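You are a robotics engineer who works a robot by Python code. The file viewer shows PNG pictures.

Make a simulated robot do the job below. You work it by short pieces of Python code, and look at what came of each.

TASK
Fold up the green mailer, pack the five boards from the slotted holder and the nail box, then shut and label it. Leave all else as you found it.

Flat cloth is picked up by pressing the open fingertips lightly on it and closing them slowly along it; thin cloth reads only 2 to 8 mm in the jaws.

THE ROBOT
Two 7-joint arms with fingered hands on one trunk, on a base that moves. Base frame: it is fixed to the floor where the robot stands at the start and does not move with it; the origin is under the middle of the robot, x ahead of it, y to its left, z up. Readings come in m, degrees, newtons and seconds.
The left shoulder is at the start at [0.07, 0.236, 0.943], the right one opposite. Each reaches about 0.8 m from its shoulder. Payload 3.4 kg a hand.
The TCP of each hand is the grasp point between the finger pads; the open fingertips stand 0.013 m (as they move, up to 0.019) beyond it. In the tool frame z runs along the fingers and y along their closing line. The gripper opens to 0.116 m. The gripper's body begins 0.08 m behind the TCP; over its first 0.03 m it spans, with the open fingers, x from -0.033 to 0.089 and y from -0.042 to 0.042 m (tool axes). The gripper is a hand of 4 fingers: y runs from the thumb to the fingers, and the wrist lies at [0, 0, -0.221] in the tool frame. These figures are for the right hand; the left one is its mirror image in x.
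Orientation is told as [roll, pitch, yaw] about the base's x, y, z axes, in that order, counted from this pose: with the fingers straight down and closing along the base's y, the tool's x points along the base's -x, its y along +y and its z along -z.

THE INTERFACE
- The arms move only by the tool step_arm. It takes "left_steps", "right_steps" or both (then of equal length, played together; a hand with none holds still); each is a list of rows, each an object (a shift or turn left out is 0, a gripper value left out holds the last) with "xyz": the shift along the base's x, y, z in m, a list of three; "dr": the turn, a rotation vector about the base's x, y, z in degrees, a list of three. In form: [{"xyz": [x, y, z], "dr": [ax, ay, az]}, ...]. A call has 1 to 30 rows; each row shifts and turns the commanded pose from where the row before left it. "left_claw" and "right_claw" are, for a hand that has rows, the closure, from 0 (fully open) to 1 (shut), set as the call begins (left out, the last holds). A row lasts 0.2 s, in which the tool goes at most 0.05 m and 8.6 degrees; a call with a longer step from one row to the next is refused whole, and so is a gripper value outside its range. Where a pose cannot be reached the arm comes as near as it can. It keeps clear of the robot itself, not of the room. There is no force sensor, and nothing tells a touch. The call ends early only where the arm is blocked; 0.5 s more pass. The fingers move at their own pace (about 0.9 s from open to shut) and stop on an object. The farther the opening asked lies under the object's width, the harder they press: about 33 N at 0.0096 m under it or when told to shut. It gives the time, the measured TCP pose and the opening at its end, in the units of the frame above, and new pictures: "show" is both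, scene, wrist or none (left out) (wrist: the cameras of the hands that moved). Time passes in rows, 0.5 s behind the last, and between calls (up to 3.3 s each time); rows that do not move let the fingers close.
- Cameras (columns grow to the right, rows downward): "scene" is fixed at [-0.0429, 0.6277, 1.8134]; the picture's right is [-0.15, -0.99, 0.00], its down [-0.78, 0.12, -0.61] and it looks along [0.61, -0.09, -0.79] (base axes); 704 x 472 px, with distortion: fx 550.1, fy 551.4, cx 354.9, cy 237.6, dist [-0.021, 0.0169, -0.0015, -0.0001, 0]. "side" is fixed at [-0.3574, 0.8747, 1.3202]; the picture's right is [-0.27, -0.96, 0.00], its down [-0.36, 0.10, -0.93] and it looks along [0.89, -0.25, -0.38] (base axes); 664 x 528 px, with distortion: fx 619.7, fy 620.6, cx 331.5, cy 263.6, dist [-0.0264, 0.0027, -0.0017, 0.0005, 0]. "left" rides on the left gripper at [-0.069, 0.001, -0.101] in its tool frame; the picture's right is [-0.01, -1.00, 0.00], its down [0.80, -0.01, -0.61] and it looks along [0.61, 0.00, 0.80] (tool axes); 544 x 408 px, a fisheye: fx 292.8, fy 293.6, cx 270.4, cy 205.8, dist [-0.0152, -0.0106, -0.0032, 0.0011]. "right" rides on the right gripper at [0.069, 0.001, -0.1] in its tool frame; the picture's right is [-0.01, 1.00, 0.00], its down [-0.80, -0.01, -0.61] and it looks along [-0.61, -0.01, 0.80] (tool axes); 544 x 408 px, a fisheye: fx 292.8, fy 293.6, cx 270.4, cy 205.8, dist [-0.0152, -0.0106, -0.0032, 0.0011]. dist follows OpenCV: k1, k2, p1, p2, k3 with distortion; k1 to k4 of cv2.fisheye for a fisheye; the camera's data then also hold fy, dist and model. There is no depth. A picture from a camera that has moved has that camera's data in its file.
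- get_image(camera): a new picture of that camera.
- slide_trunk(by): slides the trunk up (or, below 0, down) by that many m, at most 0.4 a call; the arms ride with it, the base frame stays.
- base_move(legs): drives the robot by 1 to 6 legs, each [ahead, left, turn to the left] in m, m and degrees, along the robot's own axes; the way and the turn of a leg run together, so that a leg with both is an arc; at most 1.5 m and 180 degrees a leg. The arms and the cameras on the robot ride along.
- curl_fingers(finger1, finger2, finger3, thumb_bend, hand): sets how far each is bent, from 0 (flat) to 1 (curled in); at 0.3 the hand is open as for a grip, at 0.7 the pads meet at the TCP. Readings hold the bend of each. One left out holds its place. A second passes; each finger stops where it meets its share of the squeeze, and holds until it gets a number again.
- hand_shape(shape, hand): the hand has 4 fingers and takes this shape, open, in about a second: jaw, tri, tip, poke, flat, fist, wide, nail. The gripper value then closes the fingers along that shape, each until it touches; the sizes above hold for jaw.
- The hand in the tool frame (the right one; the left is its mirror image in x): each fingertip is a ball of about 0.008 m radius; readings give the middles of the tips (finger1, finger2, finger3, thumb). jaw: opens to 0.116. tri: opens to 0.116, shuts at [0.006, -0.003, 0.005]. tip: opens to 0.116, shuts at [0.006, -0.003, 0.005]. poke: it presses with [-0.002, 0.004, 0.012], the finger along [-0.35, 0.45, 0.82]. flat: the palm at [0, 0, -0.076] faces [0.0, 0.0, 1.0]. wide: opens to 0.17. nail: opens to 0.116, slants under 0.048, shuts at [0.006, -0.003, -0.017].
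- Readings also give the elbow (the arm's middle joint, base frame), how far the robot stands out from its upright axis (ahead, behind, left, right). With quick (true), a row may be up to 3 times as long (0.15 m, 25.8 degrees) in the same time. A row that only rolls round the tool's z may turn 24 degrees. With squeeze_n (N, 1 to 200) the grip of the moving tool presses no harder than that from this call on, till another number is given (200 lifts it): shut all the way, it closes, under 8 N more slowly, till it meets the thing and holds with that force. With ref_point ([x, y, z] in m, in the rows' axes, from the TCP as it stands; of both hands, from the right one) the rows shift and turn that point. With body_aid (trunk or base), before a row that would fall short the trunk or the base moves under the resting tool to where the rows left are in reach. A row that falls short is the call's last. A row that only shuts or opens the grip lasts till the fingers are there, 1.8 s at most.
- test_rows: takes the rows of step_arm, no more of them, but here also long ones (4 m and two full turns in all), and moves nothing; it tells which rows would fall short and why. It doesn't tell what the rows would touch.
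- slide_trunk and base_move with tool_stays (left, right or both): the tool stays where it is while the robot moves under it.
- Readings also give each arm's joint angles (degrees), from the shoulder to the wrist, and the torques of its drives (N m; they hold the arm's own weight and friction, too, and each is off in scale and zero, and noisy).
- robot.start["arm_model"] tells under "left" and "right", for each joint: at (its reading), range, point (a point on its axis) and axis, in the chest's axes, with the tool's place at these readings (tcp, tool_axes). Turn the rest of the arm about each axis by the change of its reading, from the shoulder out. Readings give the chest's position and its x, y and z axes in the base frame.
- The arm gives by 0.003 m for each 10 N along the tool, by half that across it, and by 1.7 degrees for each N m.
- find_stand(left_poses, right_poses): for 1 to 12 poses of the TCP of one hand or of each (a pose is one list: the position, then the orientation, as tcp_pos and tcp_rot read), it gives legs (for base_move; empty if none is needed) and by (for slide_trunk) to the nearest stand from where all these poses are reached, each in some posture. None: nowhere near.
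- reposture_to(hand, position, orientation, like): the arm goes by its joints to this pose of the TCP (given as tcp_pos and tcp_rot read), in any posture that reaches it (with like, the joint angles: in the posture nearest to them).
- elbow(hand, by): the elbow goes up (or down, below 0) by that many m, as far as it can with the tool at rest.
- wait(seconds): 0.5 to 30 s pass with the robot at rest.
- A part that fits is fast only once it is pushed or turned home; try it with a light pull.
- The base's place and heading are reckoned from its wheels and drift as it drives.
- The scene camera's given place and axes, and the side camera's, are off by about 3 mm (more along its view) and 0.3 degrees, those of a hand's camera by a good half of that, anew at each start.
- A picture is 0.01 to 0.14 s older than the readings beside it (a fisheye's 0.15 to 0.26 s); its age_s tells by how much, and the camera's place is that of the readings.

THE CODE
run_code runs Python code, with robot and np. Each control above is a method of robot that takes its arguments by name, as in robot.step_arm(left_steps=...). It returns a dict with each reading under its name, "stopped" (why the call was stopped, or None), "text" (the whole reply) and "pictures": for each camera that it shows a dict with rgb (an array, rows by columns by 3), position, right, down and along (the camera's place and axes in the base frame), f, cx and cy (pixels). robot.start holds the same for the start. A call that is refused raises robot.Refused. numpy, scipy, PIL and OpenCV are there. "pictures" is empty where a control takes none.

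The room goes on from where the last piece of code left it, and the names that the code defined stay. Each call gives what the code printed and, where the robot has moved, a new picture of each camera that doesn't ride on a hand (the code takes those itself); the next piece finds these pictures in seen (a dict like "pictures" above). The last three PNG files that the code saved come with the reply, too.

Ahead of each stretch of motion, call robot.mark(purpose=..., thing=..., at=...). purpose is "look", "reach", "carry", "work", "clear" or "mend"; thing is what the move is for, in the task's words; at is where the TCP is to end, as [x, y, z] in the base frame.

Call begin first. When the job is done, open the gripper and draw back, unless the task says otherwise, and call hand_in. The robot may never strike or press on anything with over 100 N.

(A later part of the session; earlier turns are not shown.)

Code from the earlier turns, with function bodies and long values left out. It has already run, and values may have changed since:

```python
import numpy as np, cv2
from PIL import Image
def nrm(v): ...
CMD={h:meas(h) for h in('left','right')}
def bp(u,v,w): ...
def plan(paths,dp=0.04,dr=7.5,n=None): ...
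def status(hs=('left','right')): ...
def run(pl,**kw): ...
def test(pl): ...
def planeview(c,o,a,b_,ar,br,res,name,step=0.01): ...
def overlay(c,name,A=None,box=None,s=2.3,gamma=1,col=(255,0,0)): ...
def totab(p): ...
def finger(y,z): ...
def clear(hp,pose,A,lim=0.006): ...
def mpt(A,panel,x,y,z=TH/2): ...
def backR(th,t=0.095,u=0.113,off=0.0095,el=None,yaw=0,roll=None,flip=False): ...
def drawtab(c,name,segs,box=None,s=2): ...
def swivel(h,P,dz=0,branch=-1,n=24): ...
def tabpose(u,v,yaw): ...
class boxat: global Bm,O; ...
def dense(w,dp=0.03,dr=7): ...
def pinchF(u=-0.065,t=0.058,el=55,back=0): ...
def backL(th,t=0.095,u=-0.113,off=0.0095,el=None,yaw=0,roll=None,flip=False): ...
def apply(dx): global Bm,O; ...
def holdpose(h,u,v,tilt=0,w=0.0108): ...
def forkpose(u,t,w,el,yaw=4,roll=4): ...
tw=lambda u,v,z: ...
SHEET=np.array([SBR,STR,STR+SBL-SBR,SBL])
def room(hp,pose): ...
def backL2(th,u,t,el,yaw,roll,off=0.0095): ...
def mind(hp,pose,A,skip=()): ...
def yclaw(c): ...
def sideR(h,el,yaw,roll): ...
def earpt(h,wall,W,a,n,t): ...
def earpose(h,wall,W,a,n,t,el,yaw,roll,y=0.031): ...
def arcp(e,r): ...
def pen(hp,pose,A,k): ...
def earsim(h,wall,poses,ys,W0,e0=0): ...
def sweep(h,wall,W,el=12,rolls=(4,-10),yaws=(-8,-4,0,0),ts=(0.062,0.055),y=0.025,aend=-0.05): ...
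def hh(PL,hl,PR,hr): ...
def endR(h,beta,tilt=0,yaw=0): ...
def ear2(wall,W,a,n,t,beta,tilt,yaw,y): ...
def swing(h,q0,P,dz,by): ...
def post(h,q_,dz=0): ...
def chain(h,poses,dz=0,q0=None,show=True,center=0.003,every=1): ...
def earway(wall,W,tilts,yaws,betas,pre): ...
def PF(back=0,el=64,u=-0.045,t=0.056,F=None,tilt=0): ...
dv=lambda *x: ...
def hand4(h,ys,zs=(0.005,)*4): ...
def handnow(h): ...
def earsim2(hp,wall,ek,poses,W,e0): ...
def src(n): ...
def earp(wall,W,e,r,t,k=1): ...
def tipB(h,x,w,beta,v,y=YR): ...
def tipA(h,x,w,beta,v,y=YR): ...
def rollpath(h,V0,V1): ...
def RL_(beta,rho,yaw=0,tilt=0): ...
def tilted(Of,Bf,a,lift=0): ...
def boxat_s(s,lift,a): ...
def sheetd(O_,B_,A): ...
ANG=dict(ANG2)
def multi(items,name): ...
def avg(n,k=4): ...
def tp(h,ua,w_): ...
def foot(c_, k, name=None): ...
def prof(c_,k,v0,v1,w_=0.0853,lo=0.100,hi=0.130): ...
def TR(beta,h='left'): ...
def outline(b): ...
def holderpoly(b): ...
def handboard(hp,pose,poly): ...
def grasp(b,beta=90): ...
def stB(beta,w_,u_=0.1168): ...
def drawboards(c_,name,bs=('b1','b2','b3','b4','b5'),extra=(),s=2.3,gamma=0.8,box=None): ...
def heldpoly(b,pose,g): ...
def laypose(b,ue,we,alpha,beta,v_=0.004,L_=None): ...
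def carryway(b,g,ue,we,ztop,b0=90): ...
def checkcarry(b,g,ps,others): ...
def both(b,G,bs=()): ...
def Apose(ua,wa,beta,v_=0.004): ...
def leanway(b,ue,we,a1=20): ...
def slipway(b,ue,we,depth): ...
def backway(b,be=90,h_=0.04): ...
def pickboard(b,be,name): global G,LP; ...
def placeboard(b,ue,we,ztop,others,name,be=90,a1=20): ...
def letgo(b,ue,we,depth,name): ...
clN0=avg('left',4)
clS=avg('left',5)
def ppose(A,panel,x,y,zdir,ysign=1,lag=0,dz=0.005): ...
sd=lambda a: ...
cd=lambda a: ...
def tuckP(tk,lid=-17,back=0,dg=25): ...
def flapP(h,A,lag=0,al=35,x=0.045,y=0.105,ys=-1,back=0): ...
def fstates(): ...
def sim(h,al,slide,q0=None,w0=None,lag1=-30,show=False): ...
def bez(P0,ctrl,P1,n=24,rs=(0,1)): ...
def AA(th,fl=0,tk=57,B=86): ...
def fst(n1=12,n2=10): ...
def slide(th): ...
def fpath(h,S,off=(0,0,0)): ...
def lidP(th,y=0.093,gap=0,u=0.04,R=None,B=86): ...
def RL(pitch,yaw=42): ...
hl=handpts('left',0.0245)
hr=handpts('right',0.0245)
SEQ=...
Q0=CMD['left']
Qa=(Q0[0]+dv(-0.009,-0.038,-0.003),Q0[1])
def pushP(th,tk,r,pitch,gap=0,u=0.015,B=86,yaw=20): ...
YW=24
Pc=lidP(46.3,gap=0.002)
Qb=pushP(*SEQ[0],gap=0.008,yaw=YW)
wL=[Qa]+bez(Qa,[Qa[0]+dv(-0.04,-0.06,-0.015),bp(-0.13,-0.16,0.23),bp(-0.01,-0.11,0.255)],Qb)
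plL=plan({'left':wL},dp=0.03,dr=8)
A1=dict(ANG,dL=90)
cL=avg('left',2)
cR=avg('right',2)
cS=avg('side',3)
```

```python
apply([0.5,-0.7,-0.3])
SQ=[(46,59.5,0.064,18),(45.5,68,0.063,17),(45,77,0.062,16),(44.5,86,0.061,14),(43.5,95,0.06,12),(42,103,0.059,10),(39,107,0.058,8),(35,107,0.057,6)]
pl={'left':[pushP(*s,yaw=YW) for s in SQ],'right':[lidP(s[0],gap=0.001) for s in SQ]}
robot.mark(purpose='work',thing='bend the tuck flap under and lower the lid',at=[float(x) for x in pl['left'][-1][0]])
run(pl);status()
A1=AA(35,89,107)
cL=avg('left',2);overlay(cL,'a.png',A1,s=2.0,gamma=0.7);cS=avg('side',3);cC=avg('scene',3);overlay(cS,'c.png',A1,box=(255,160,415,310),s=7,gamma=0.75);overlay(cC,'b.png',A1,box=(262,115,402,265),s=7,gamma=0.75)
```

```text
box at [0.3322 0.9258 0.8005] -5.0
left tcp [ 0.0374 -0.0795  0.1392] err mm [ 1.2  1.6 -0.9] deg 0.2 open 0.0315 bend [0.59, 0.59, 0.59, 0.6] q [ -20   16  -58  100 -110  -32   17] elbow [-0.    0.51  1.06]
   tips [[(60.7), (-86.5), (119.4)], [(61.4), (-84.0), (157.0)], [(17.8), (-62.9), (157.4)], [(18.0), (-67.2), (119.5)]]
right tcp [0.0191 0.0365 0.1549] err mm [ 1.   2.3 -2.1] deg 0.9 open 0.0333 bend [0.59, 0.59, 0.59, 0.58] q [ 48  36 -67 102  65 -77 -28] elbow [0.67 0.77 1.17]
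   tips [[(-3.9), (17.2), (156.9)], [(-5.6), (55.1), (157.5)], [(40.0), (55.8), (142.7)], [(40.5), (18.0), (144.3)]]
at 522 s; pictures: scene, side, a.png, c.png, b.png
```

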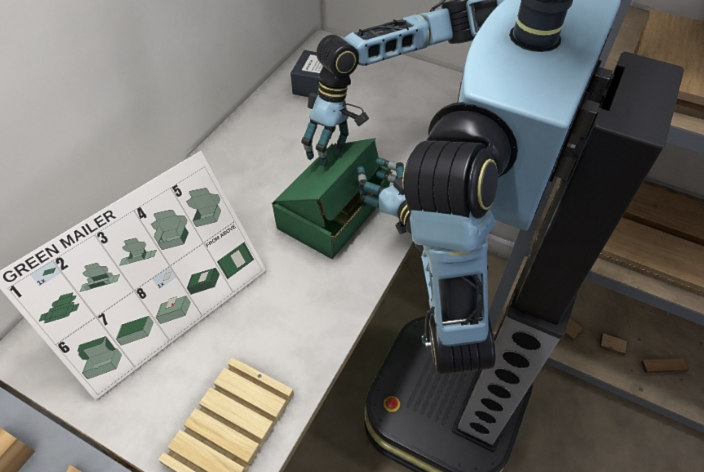

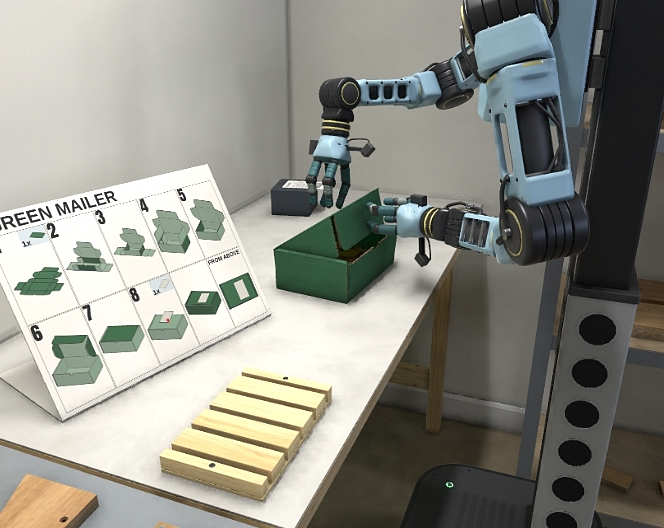

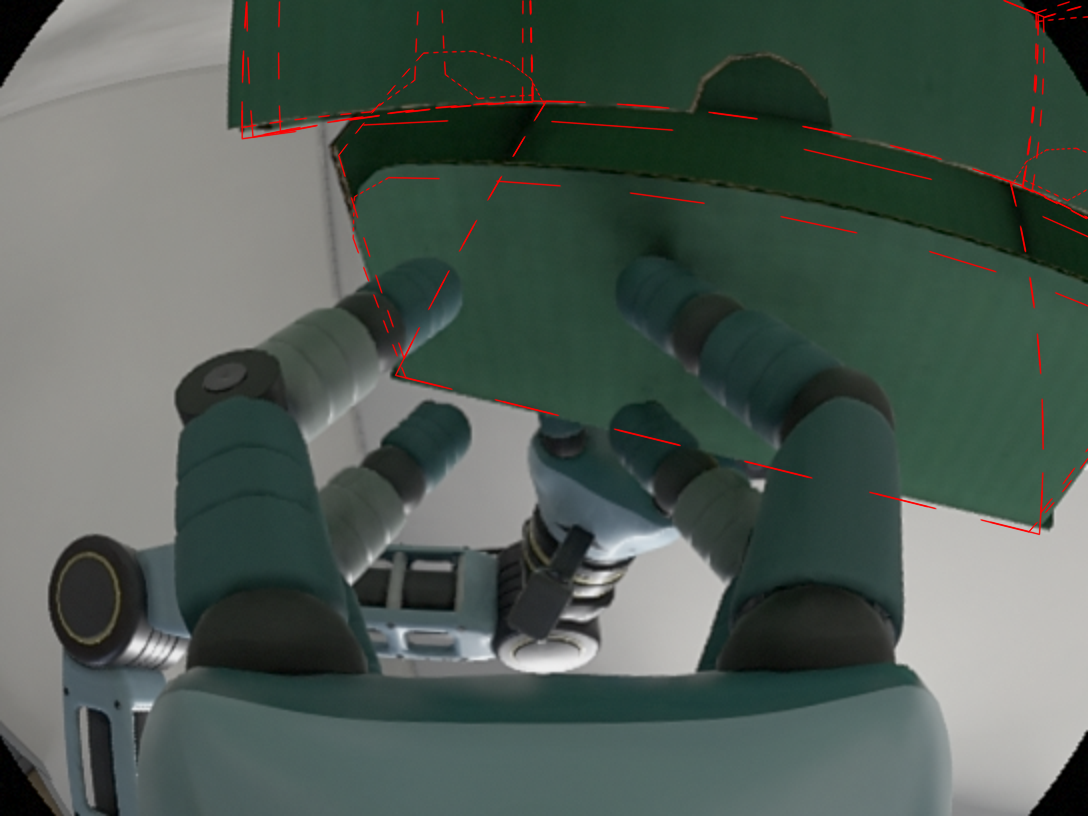

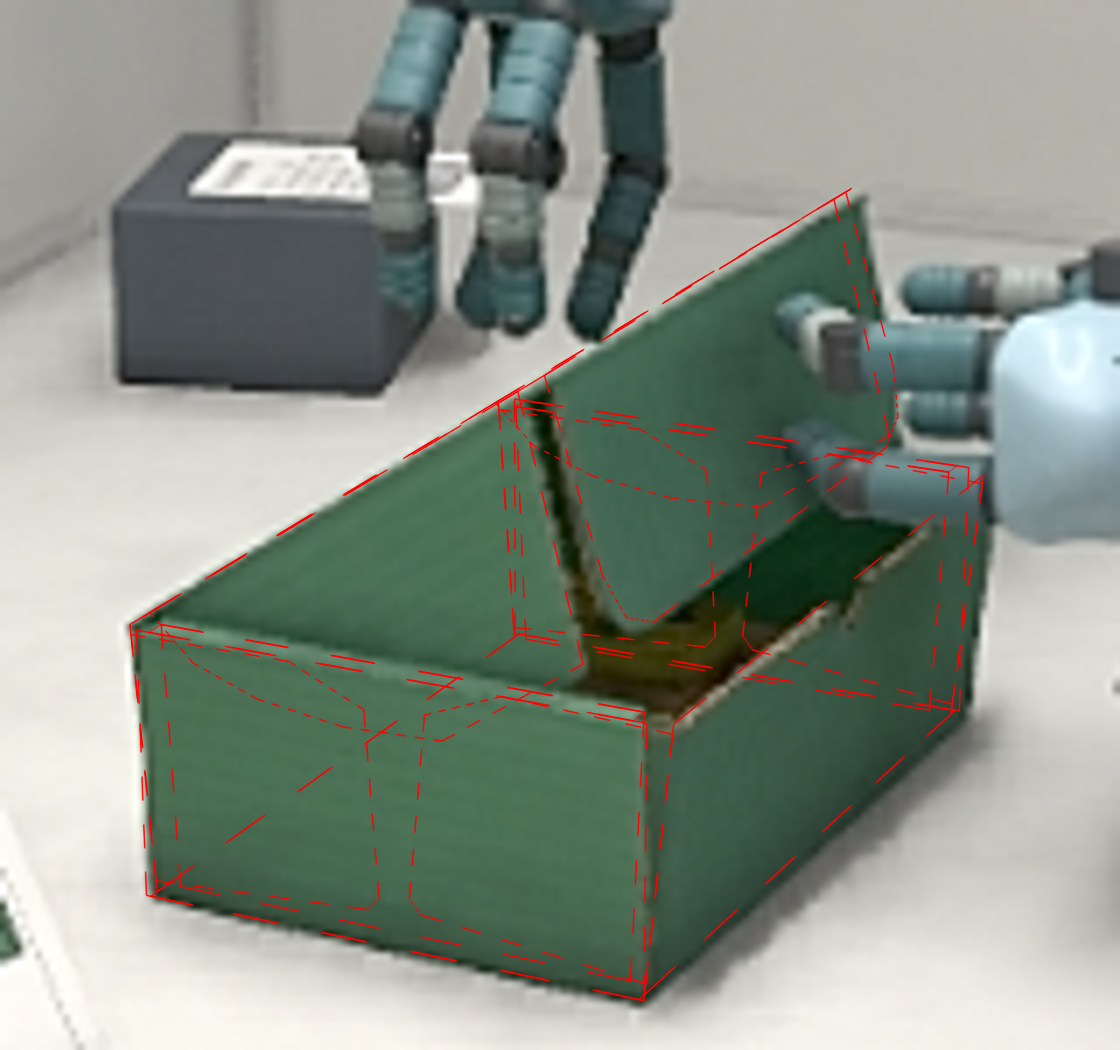

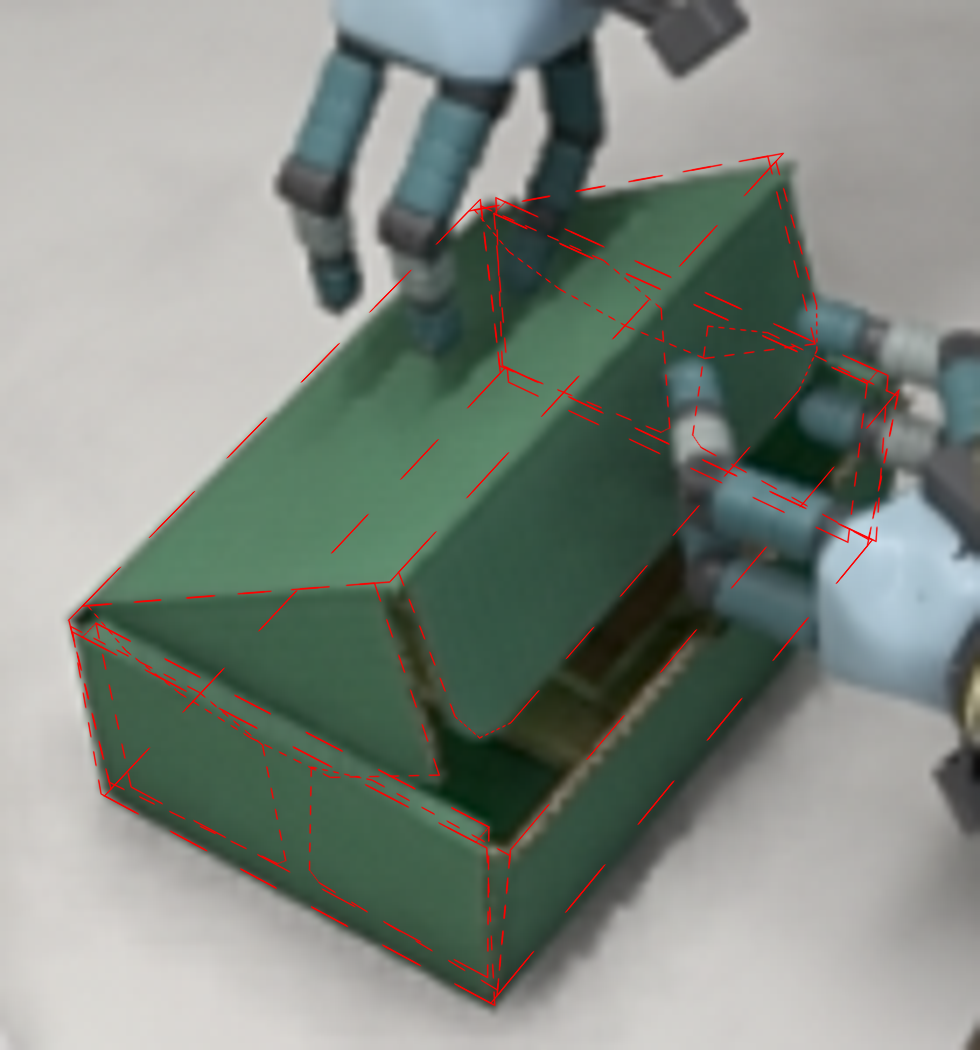

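```python
SQ2=[(31,106,0.055,4),(27,105,0.051,2),(24,104,0.046,1)]
L=[pushP(*s,yaw=YW) for s in SQ2];L=[(p+dv(0,0,0.001),R) for p,R in L];Le=L[-1]
L+=[(Le[0]+dv(0,-0.012,0.002),Le[1]),(Le[0]+dv(-0.002,-0.028,0.004),Le[1]),(Le[0]+dv(-0.005,-0.042,0.006),Le[1])]
ths=[31,27,24,22,19,15,11,7,4,1.5,0]
L+=[L[-1]]*(len(ths)-len(L))
pl={'left':L,'right':[lidP(t,gap=0.001) for t in ths]}
test(pl)
robot.mark(purpose='work',thing='shut the lid with the tuck flap inside the front wall',at=[float(x) for x in pl['right'][-1][0]])
run(pl);status()
A1=AA(0,89,84)
cL=avg('left',2);overlay(cL,'a.png',A1,s=2.0,gamma=0.7);cS=avg('side',3);cC=avg('scene',3);overlay(cS,'c.png',False,box=(255,160,415,310),s=7,gamma=0.75);overlay(cC,'b.png',A1,box=(262,115,402,265),s=7,gamma=0.75)
```

```text
every row is in reach
left fingertips at the last pose, as now bent (base frame): [[0.778, 0.393, 0.91], [0.778, 0.392, 0.948], [0.759, 0.438, 0.948], [0.76, 0.436, 0.91]]
right fingertips at the last pose, as now bent (base frame): [[0.824, 0.531, 0.906], [0.848, 0.559, 0.906], [0.883, 0.528, 0.892], [0.858, 0.5, 0.893]]
left tcp [ 0.0301 -0.1282  0.1278] err mm [-0.4  1.7 -1. ] deg 0.1 open 0.0321 bend [0.59, 0.59, 0.59, 0.59] q [ -20   20  -65   95 -122  -45   30] elbow [-0.01  0.51  1.07]
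   tips [[(54.1), (-133.5), (108.3)], [(53.4), (-134.0), (146.0)], [(9.8), (-113.0), (146.5)], [(8.9), (-114.0), (108.8)]]
right tcp [0.0184 0.0177 0.1052] err mm [ 0.2  1.1 -1.2] deg 0.9 open 0.0327 bend [0.59, 0.59, 0.59, 0.59] q [ 42  36 -70 100  60 -72 -28] elbow [0.66 0.76 1.15]
   tips [[(-4.7), (-1.6), (107.2)], [(-6.4), (36.3), (107.8)], [(38.5), (36.7), (93.7)], [(39.8), (-0.8), (94.6)]]
at 524 s; pictures: scene, side, a.png, c.png, b.png
```

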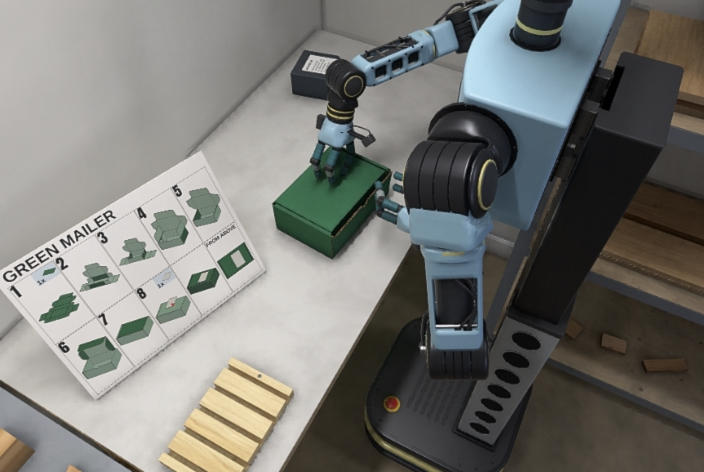

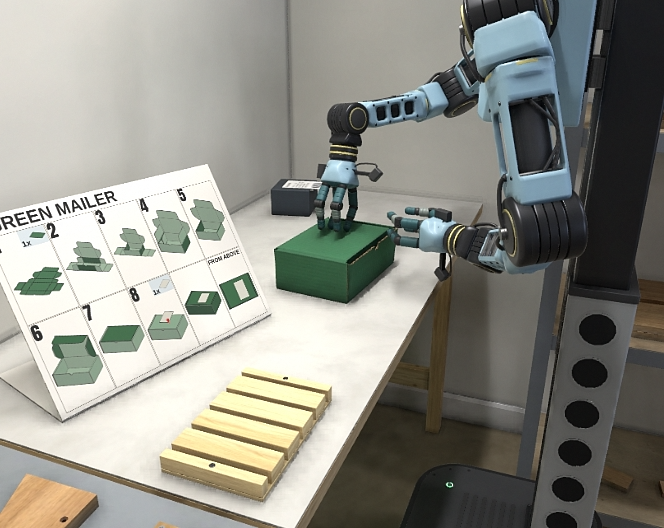

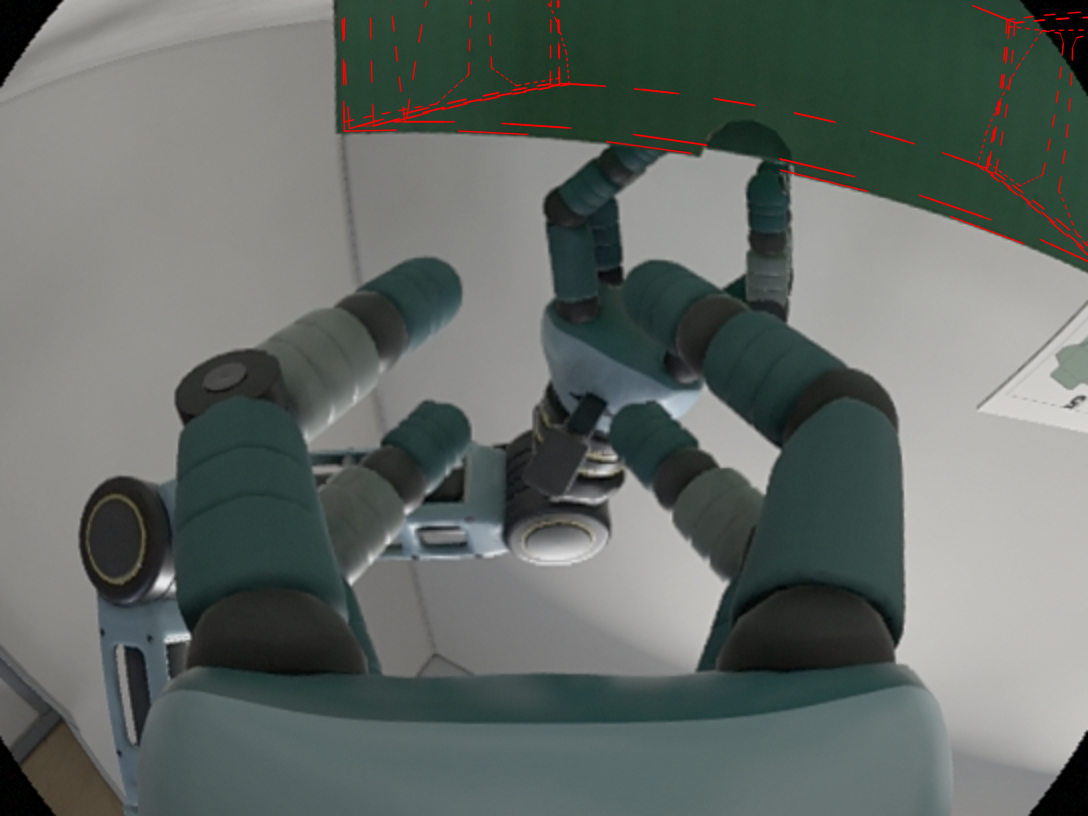

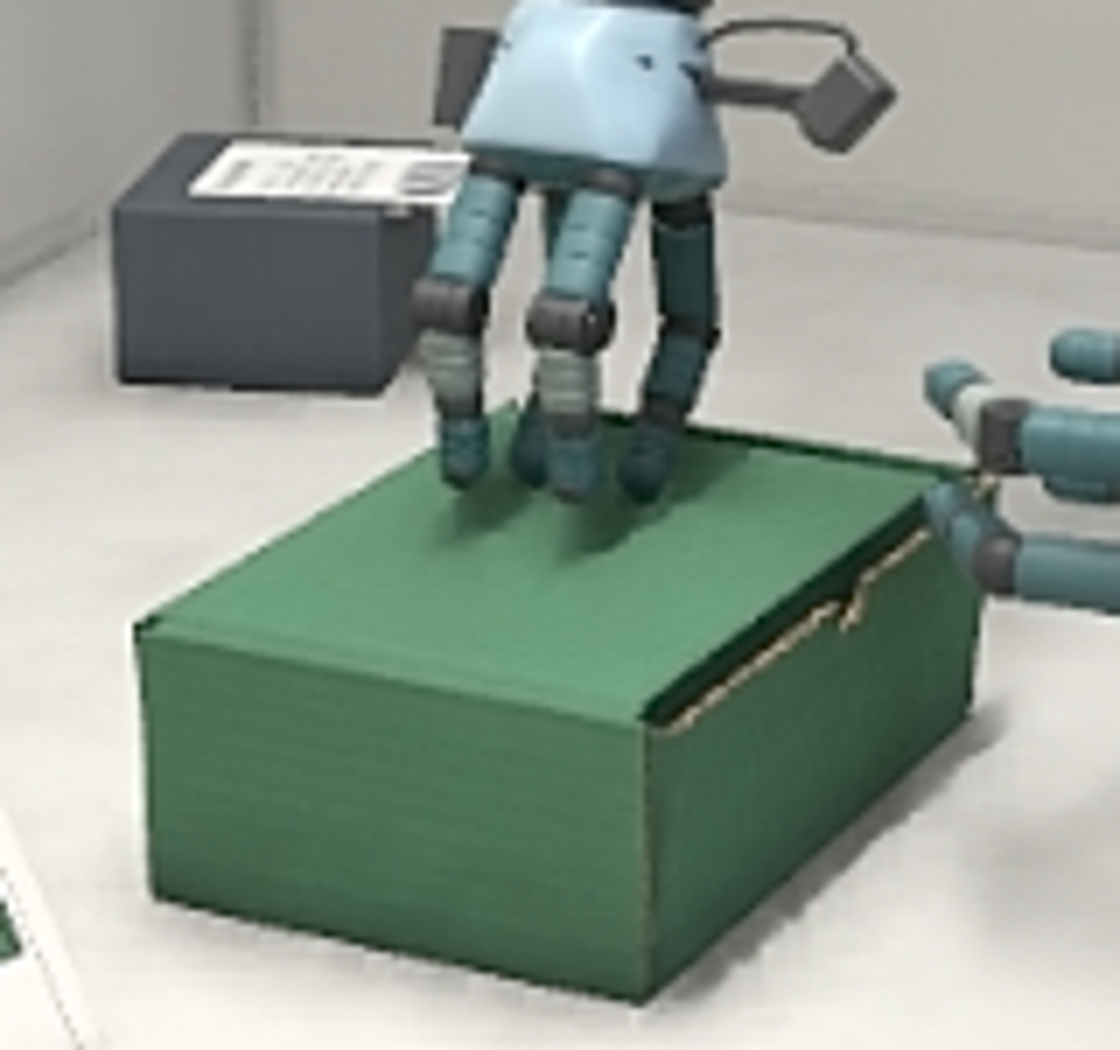

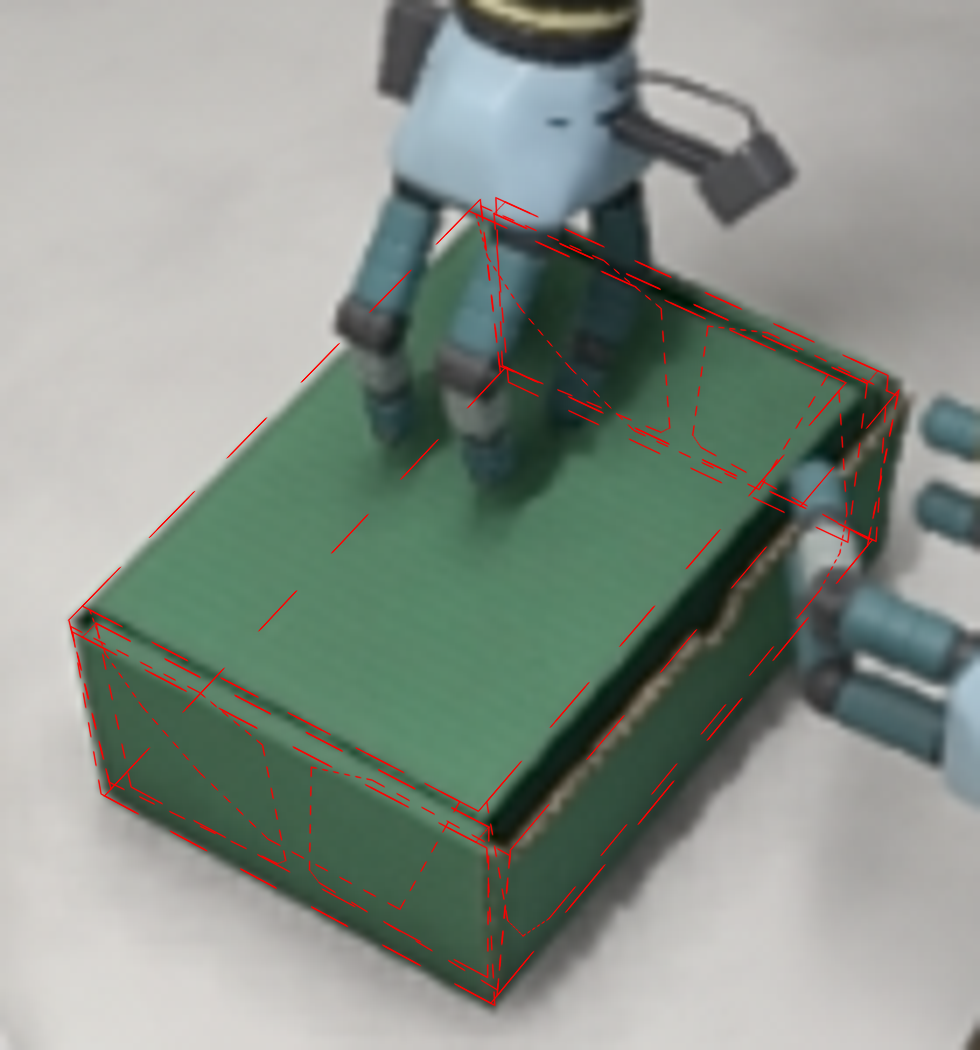

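```python
P=CMD['right'];P1=(P[0]+dv(0,0,-0.0035),P[1])
robot.mark(purpose='work',thing='press the lid home',at=[float(x) for x in P1[0]])
run({'right':[P1,P1]});status(('right',))
cS=avg('side',3);overlay(cS,'c.png',False,box=(255,160,415,310),s=7,gamma=0.75)
cR=avg('right',2);overlay(cR,'b.png',AA(-1,89,84),s=2.0,gamma=0.8)
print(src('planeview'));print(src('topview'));print(totab(SHEET[0]),totab(SHEET[1]),totab(SHEET[2]),totab(SHEET[3]))
print([k for k in ('clS','clN0','D0','S0') if k in globals()])
overlay(clS,'a.png',False,s=2.3)
```

```text
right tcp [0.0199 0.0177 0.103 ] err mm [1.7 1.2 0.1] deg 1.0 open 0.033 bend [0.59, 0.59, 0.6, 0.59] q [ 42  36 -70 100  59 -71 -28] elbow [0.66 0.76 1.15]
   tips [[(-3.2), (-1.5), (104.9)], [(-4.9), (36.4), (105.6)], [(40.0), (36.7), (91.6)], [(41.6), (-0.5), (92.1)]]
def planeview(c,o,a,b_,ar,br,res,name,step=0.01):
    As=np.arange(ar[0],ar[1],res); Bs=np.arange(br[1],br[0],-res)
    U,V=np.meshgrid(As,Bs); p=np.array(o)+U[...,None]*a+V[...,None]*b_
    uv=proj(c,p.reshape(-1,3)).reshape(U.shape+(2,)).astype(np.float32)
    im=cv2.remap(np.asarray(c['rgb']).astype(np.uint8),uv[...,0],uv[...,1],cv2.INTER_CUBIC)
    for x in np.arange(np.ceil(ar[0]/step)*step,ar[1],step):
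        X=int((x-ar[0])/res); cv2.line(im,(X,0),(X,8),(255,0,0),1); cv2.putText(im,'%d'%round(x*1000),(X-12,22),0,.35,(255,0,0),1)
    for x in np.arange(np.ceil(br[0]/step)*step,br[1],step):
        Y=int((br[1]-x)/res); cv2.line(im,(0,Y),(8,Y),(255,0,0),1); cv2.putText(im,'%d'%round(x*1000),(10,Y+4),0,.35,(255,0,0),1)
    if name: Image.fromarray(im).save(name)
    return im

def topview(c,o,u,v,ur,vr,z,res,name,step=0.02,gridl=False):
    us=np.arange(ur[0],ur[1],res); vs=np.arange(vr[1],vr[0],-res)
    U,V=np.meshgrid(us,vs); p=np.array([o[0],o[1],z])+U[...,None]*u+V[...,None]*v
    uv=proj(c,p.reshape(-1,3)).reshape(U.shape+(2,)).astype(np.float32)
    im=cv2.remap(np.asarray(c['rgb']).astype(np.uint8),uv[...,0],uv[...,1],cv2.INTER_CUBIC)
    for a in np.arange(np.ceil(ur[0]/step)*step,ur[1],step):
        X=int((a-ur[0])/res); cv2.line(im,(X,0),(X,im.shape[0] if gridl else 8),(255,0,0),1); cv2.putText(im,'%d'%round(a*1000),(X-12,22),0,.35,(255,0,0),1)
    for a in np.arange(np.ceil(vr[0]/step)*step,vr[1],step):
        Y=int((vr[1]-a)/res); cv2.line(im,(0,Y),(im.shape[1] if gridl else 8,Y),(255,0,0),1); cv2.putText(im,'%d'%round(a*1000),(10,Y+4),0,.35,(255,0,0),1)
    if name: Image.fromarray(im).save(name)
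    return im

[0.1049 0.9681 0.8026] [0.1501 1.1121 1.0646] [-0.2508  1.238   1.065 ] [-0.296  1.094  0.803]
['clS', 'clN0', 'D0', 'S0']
at 525 s; pictures: scene, side, c.png, b.png, a.png
```

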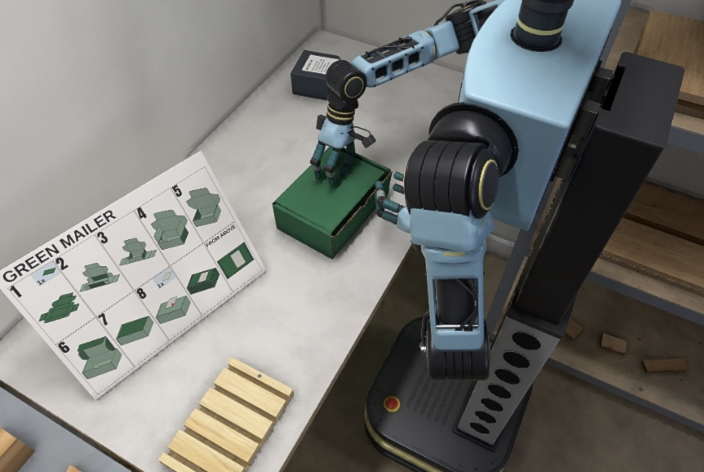

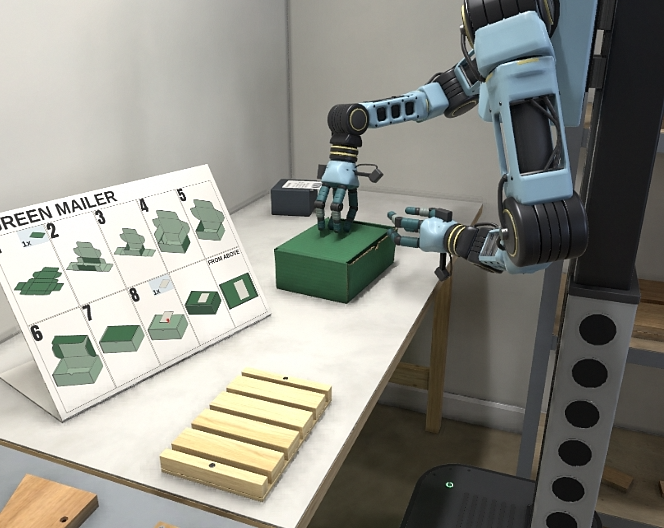

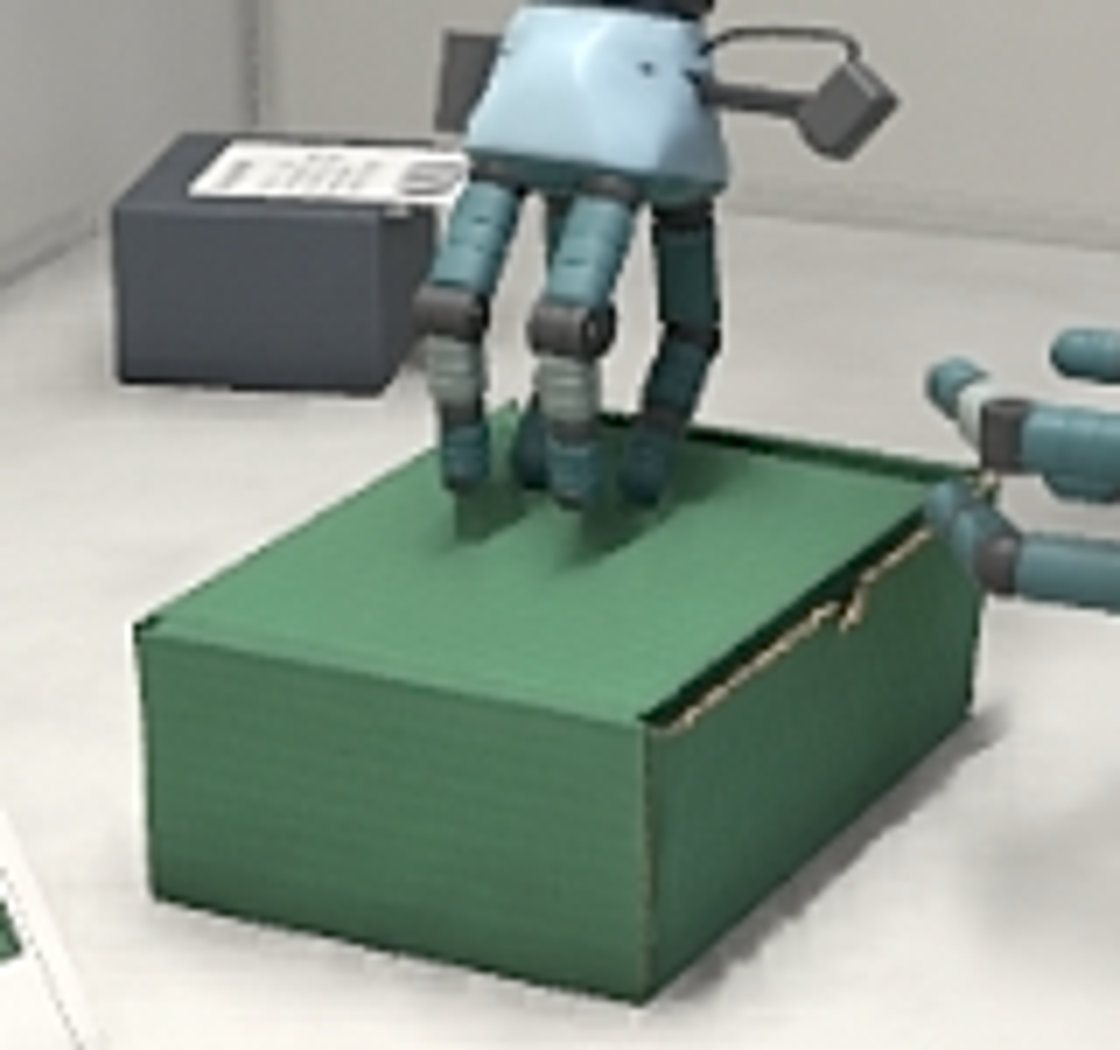

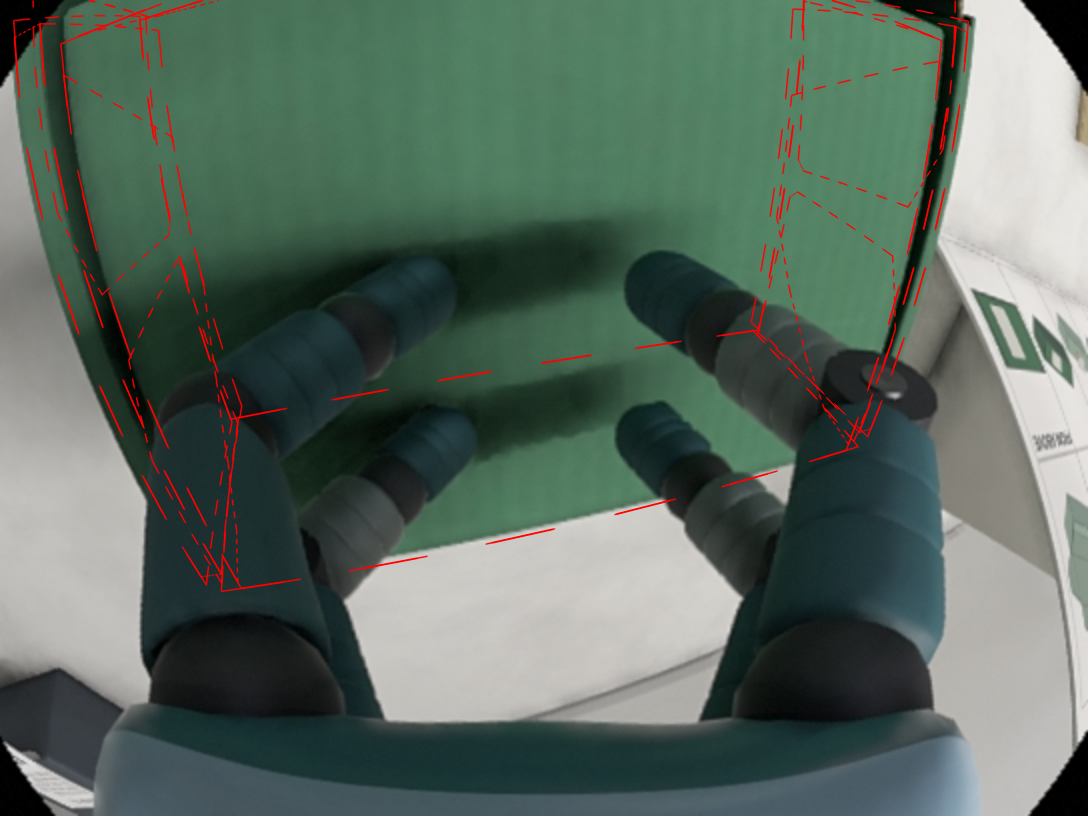

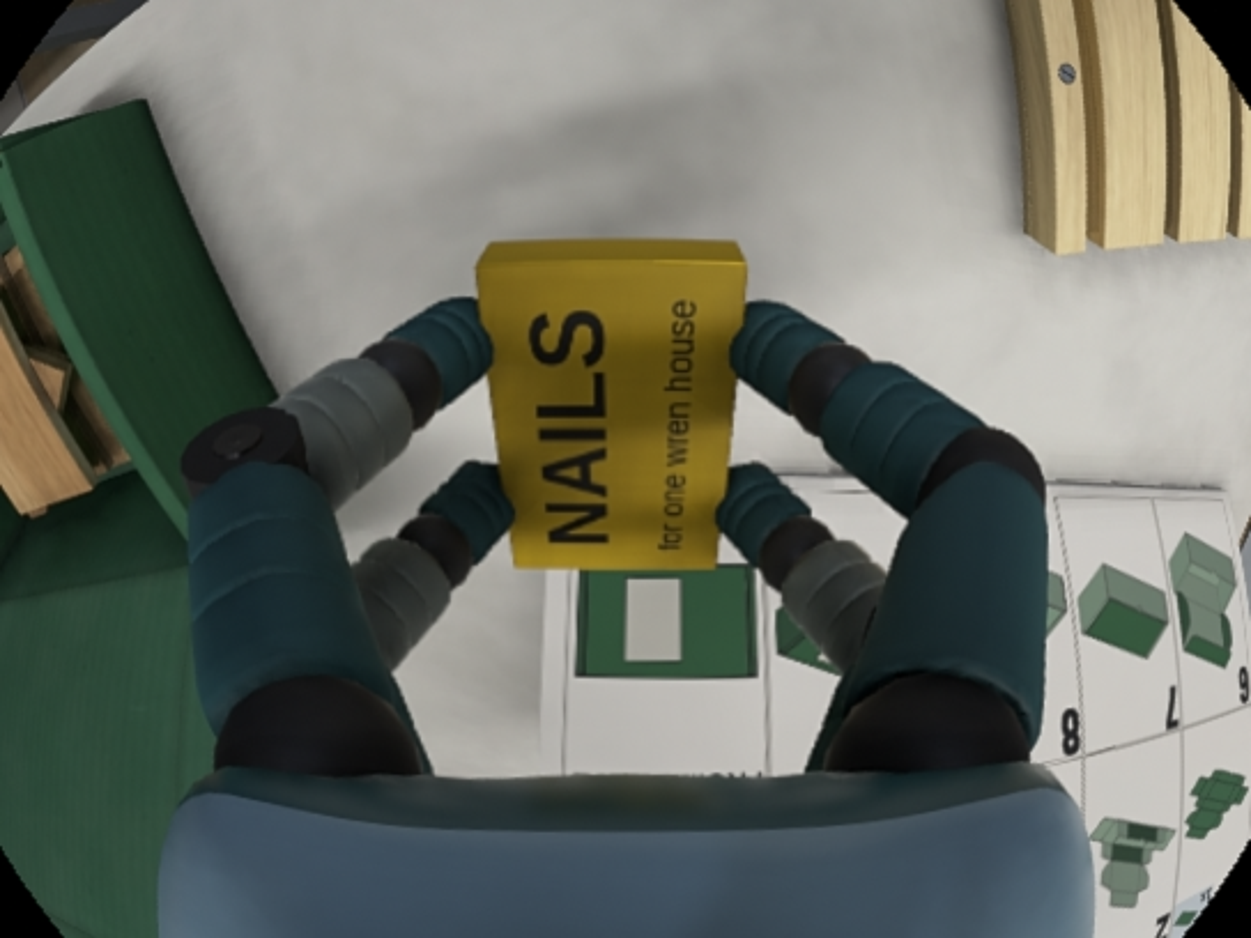

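```python
so=SHEET[0];sa=nrm(SHEET[0]-SHEET[3]);sb=nrm(SHEET[1]-SHEET[0])
ims=[planeview(c,so,sa,sb,(-0.10,0.0),(0.03,0.115),0.00016,None) for c in (clS,clN0,cS,cC)]
Image.fromarray(np.vstack([np.hstack(ims[:2]),np.hstack(ims[2:])])).save('a.png')
ims=[planeview(c,so,sa,sb,(-0.27,0.0),(0.0,0.15),0.00022,None) for c in (cS,cC)]
Image.fromarray(np.vstack(ims)).save('b.png')
```

```text
at 525 s; pictures: a.png, b.png
```

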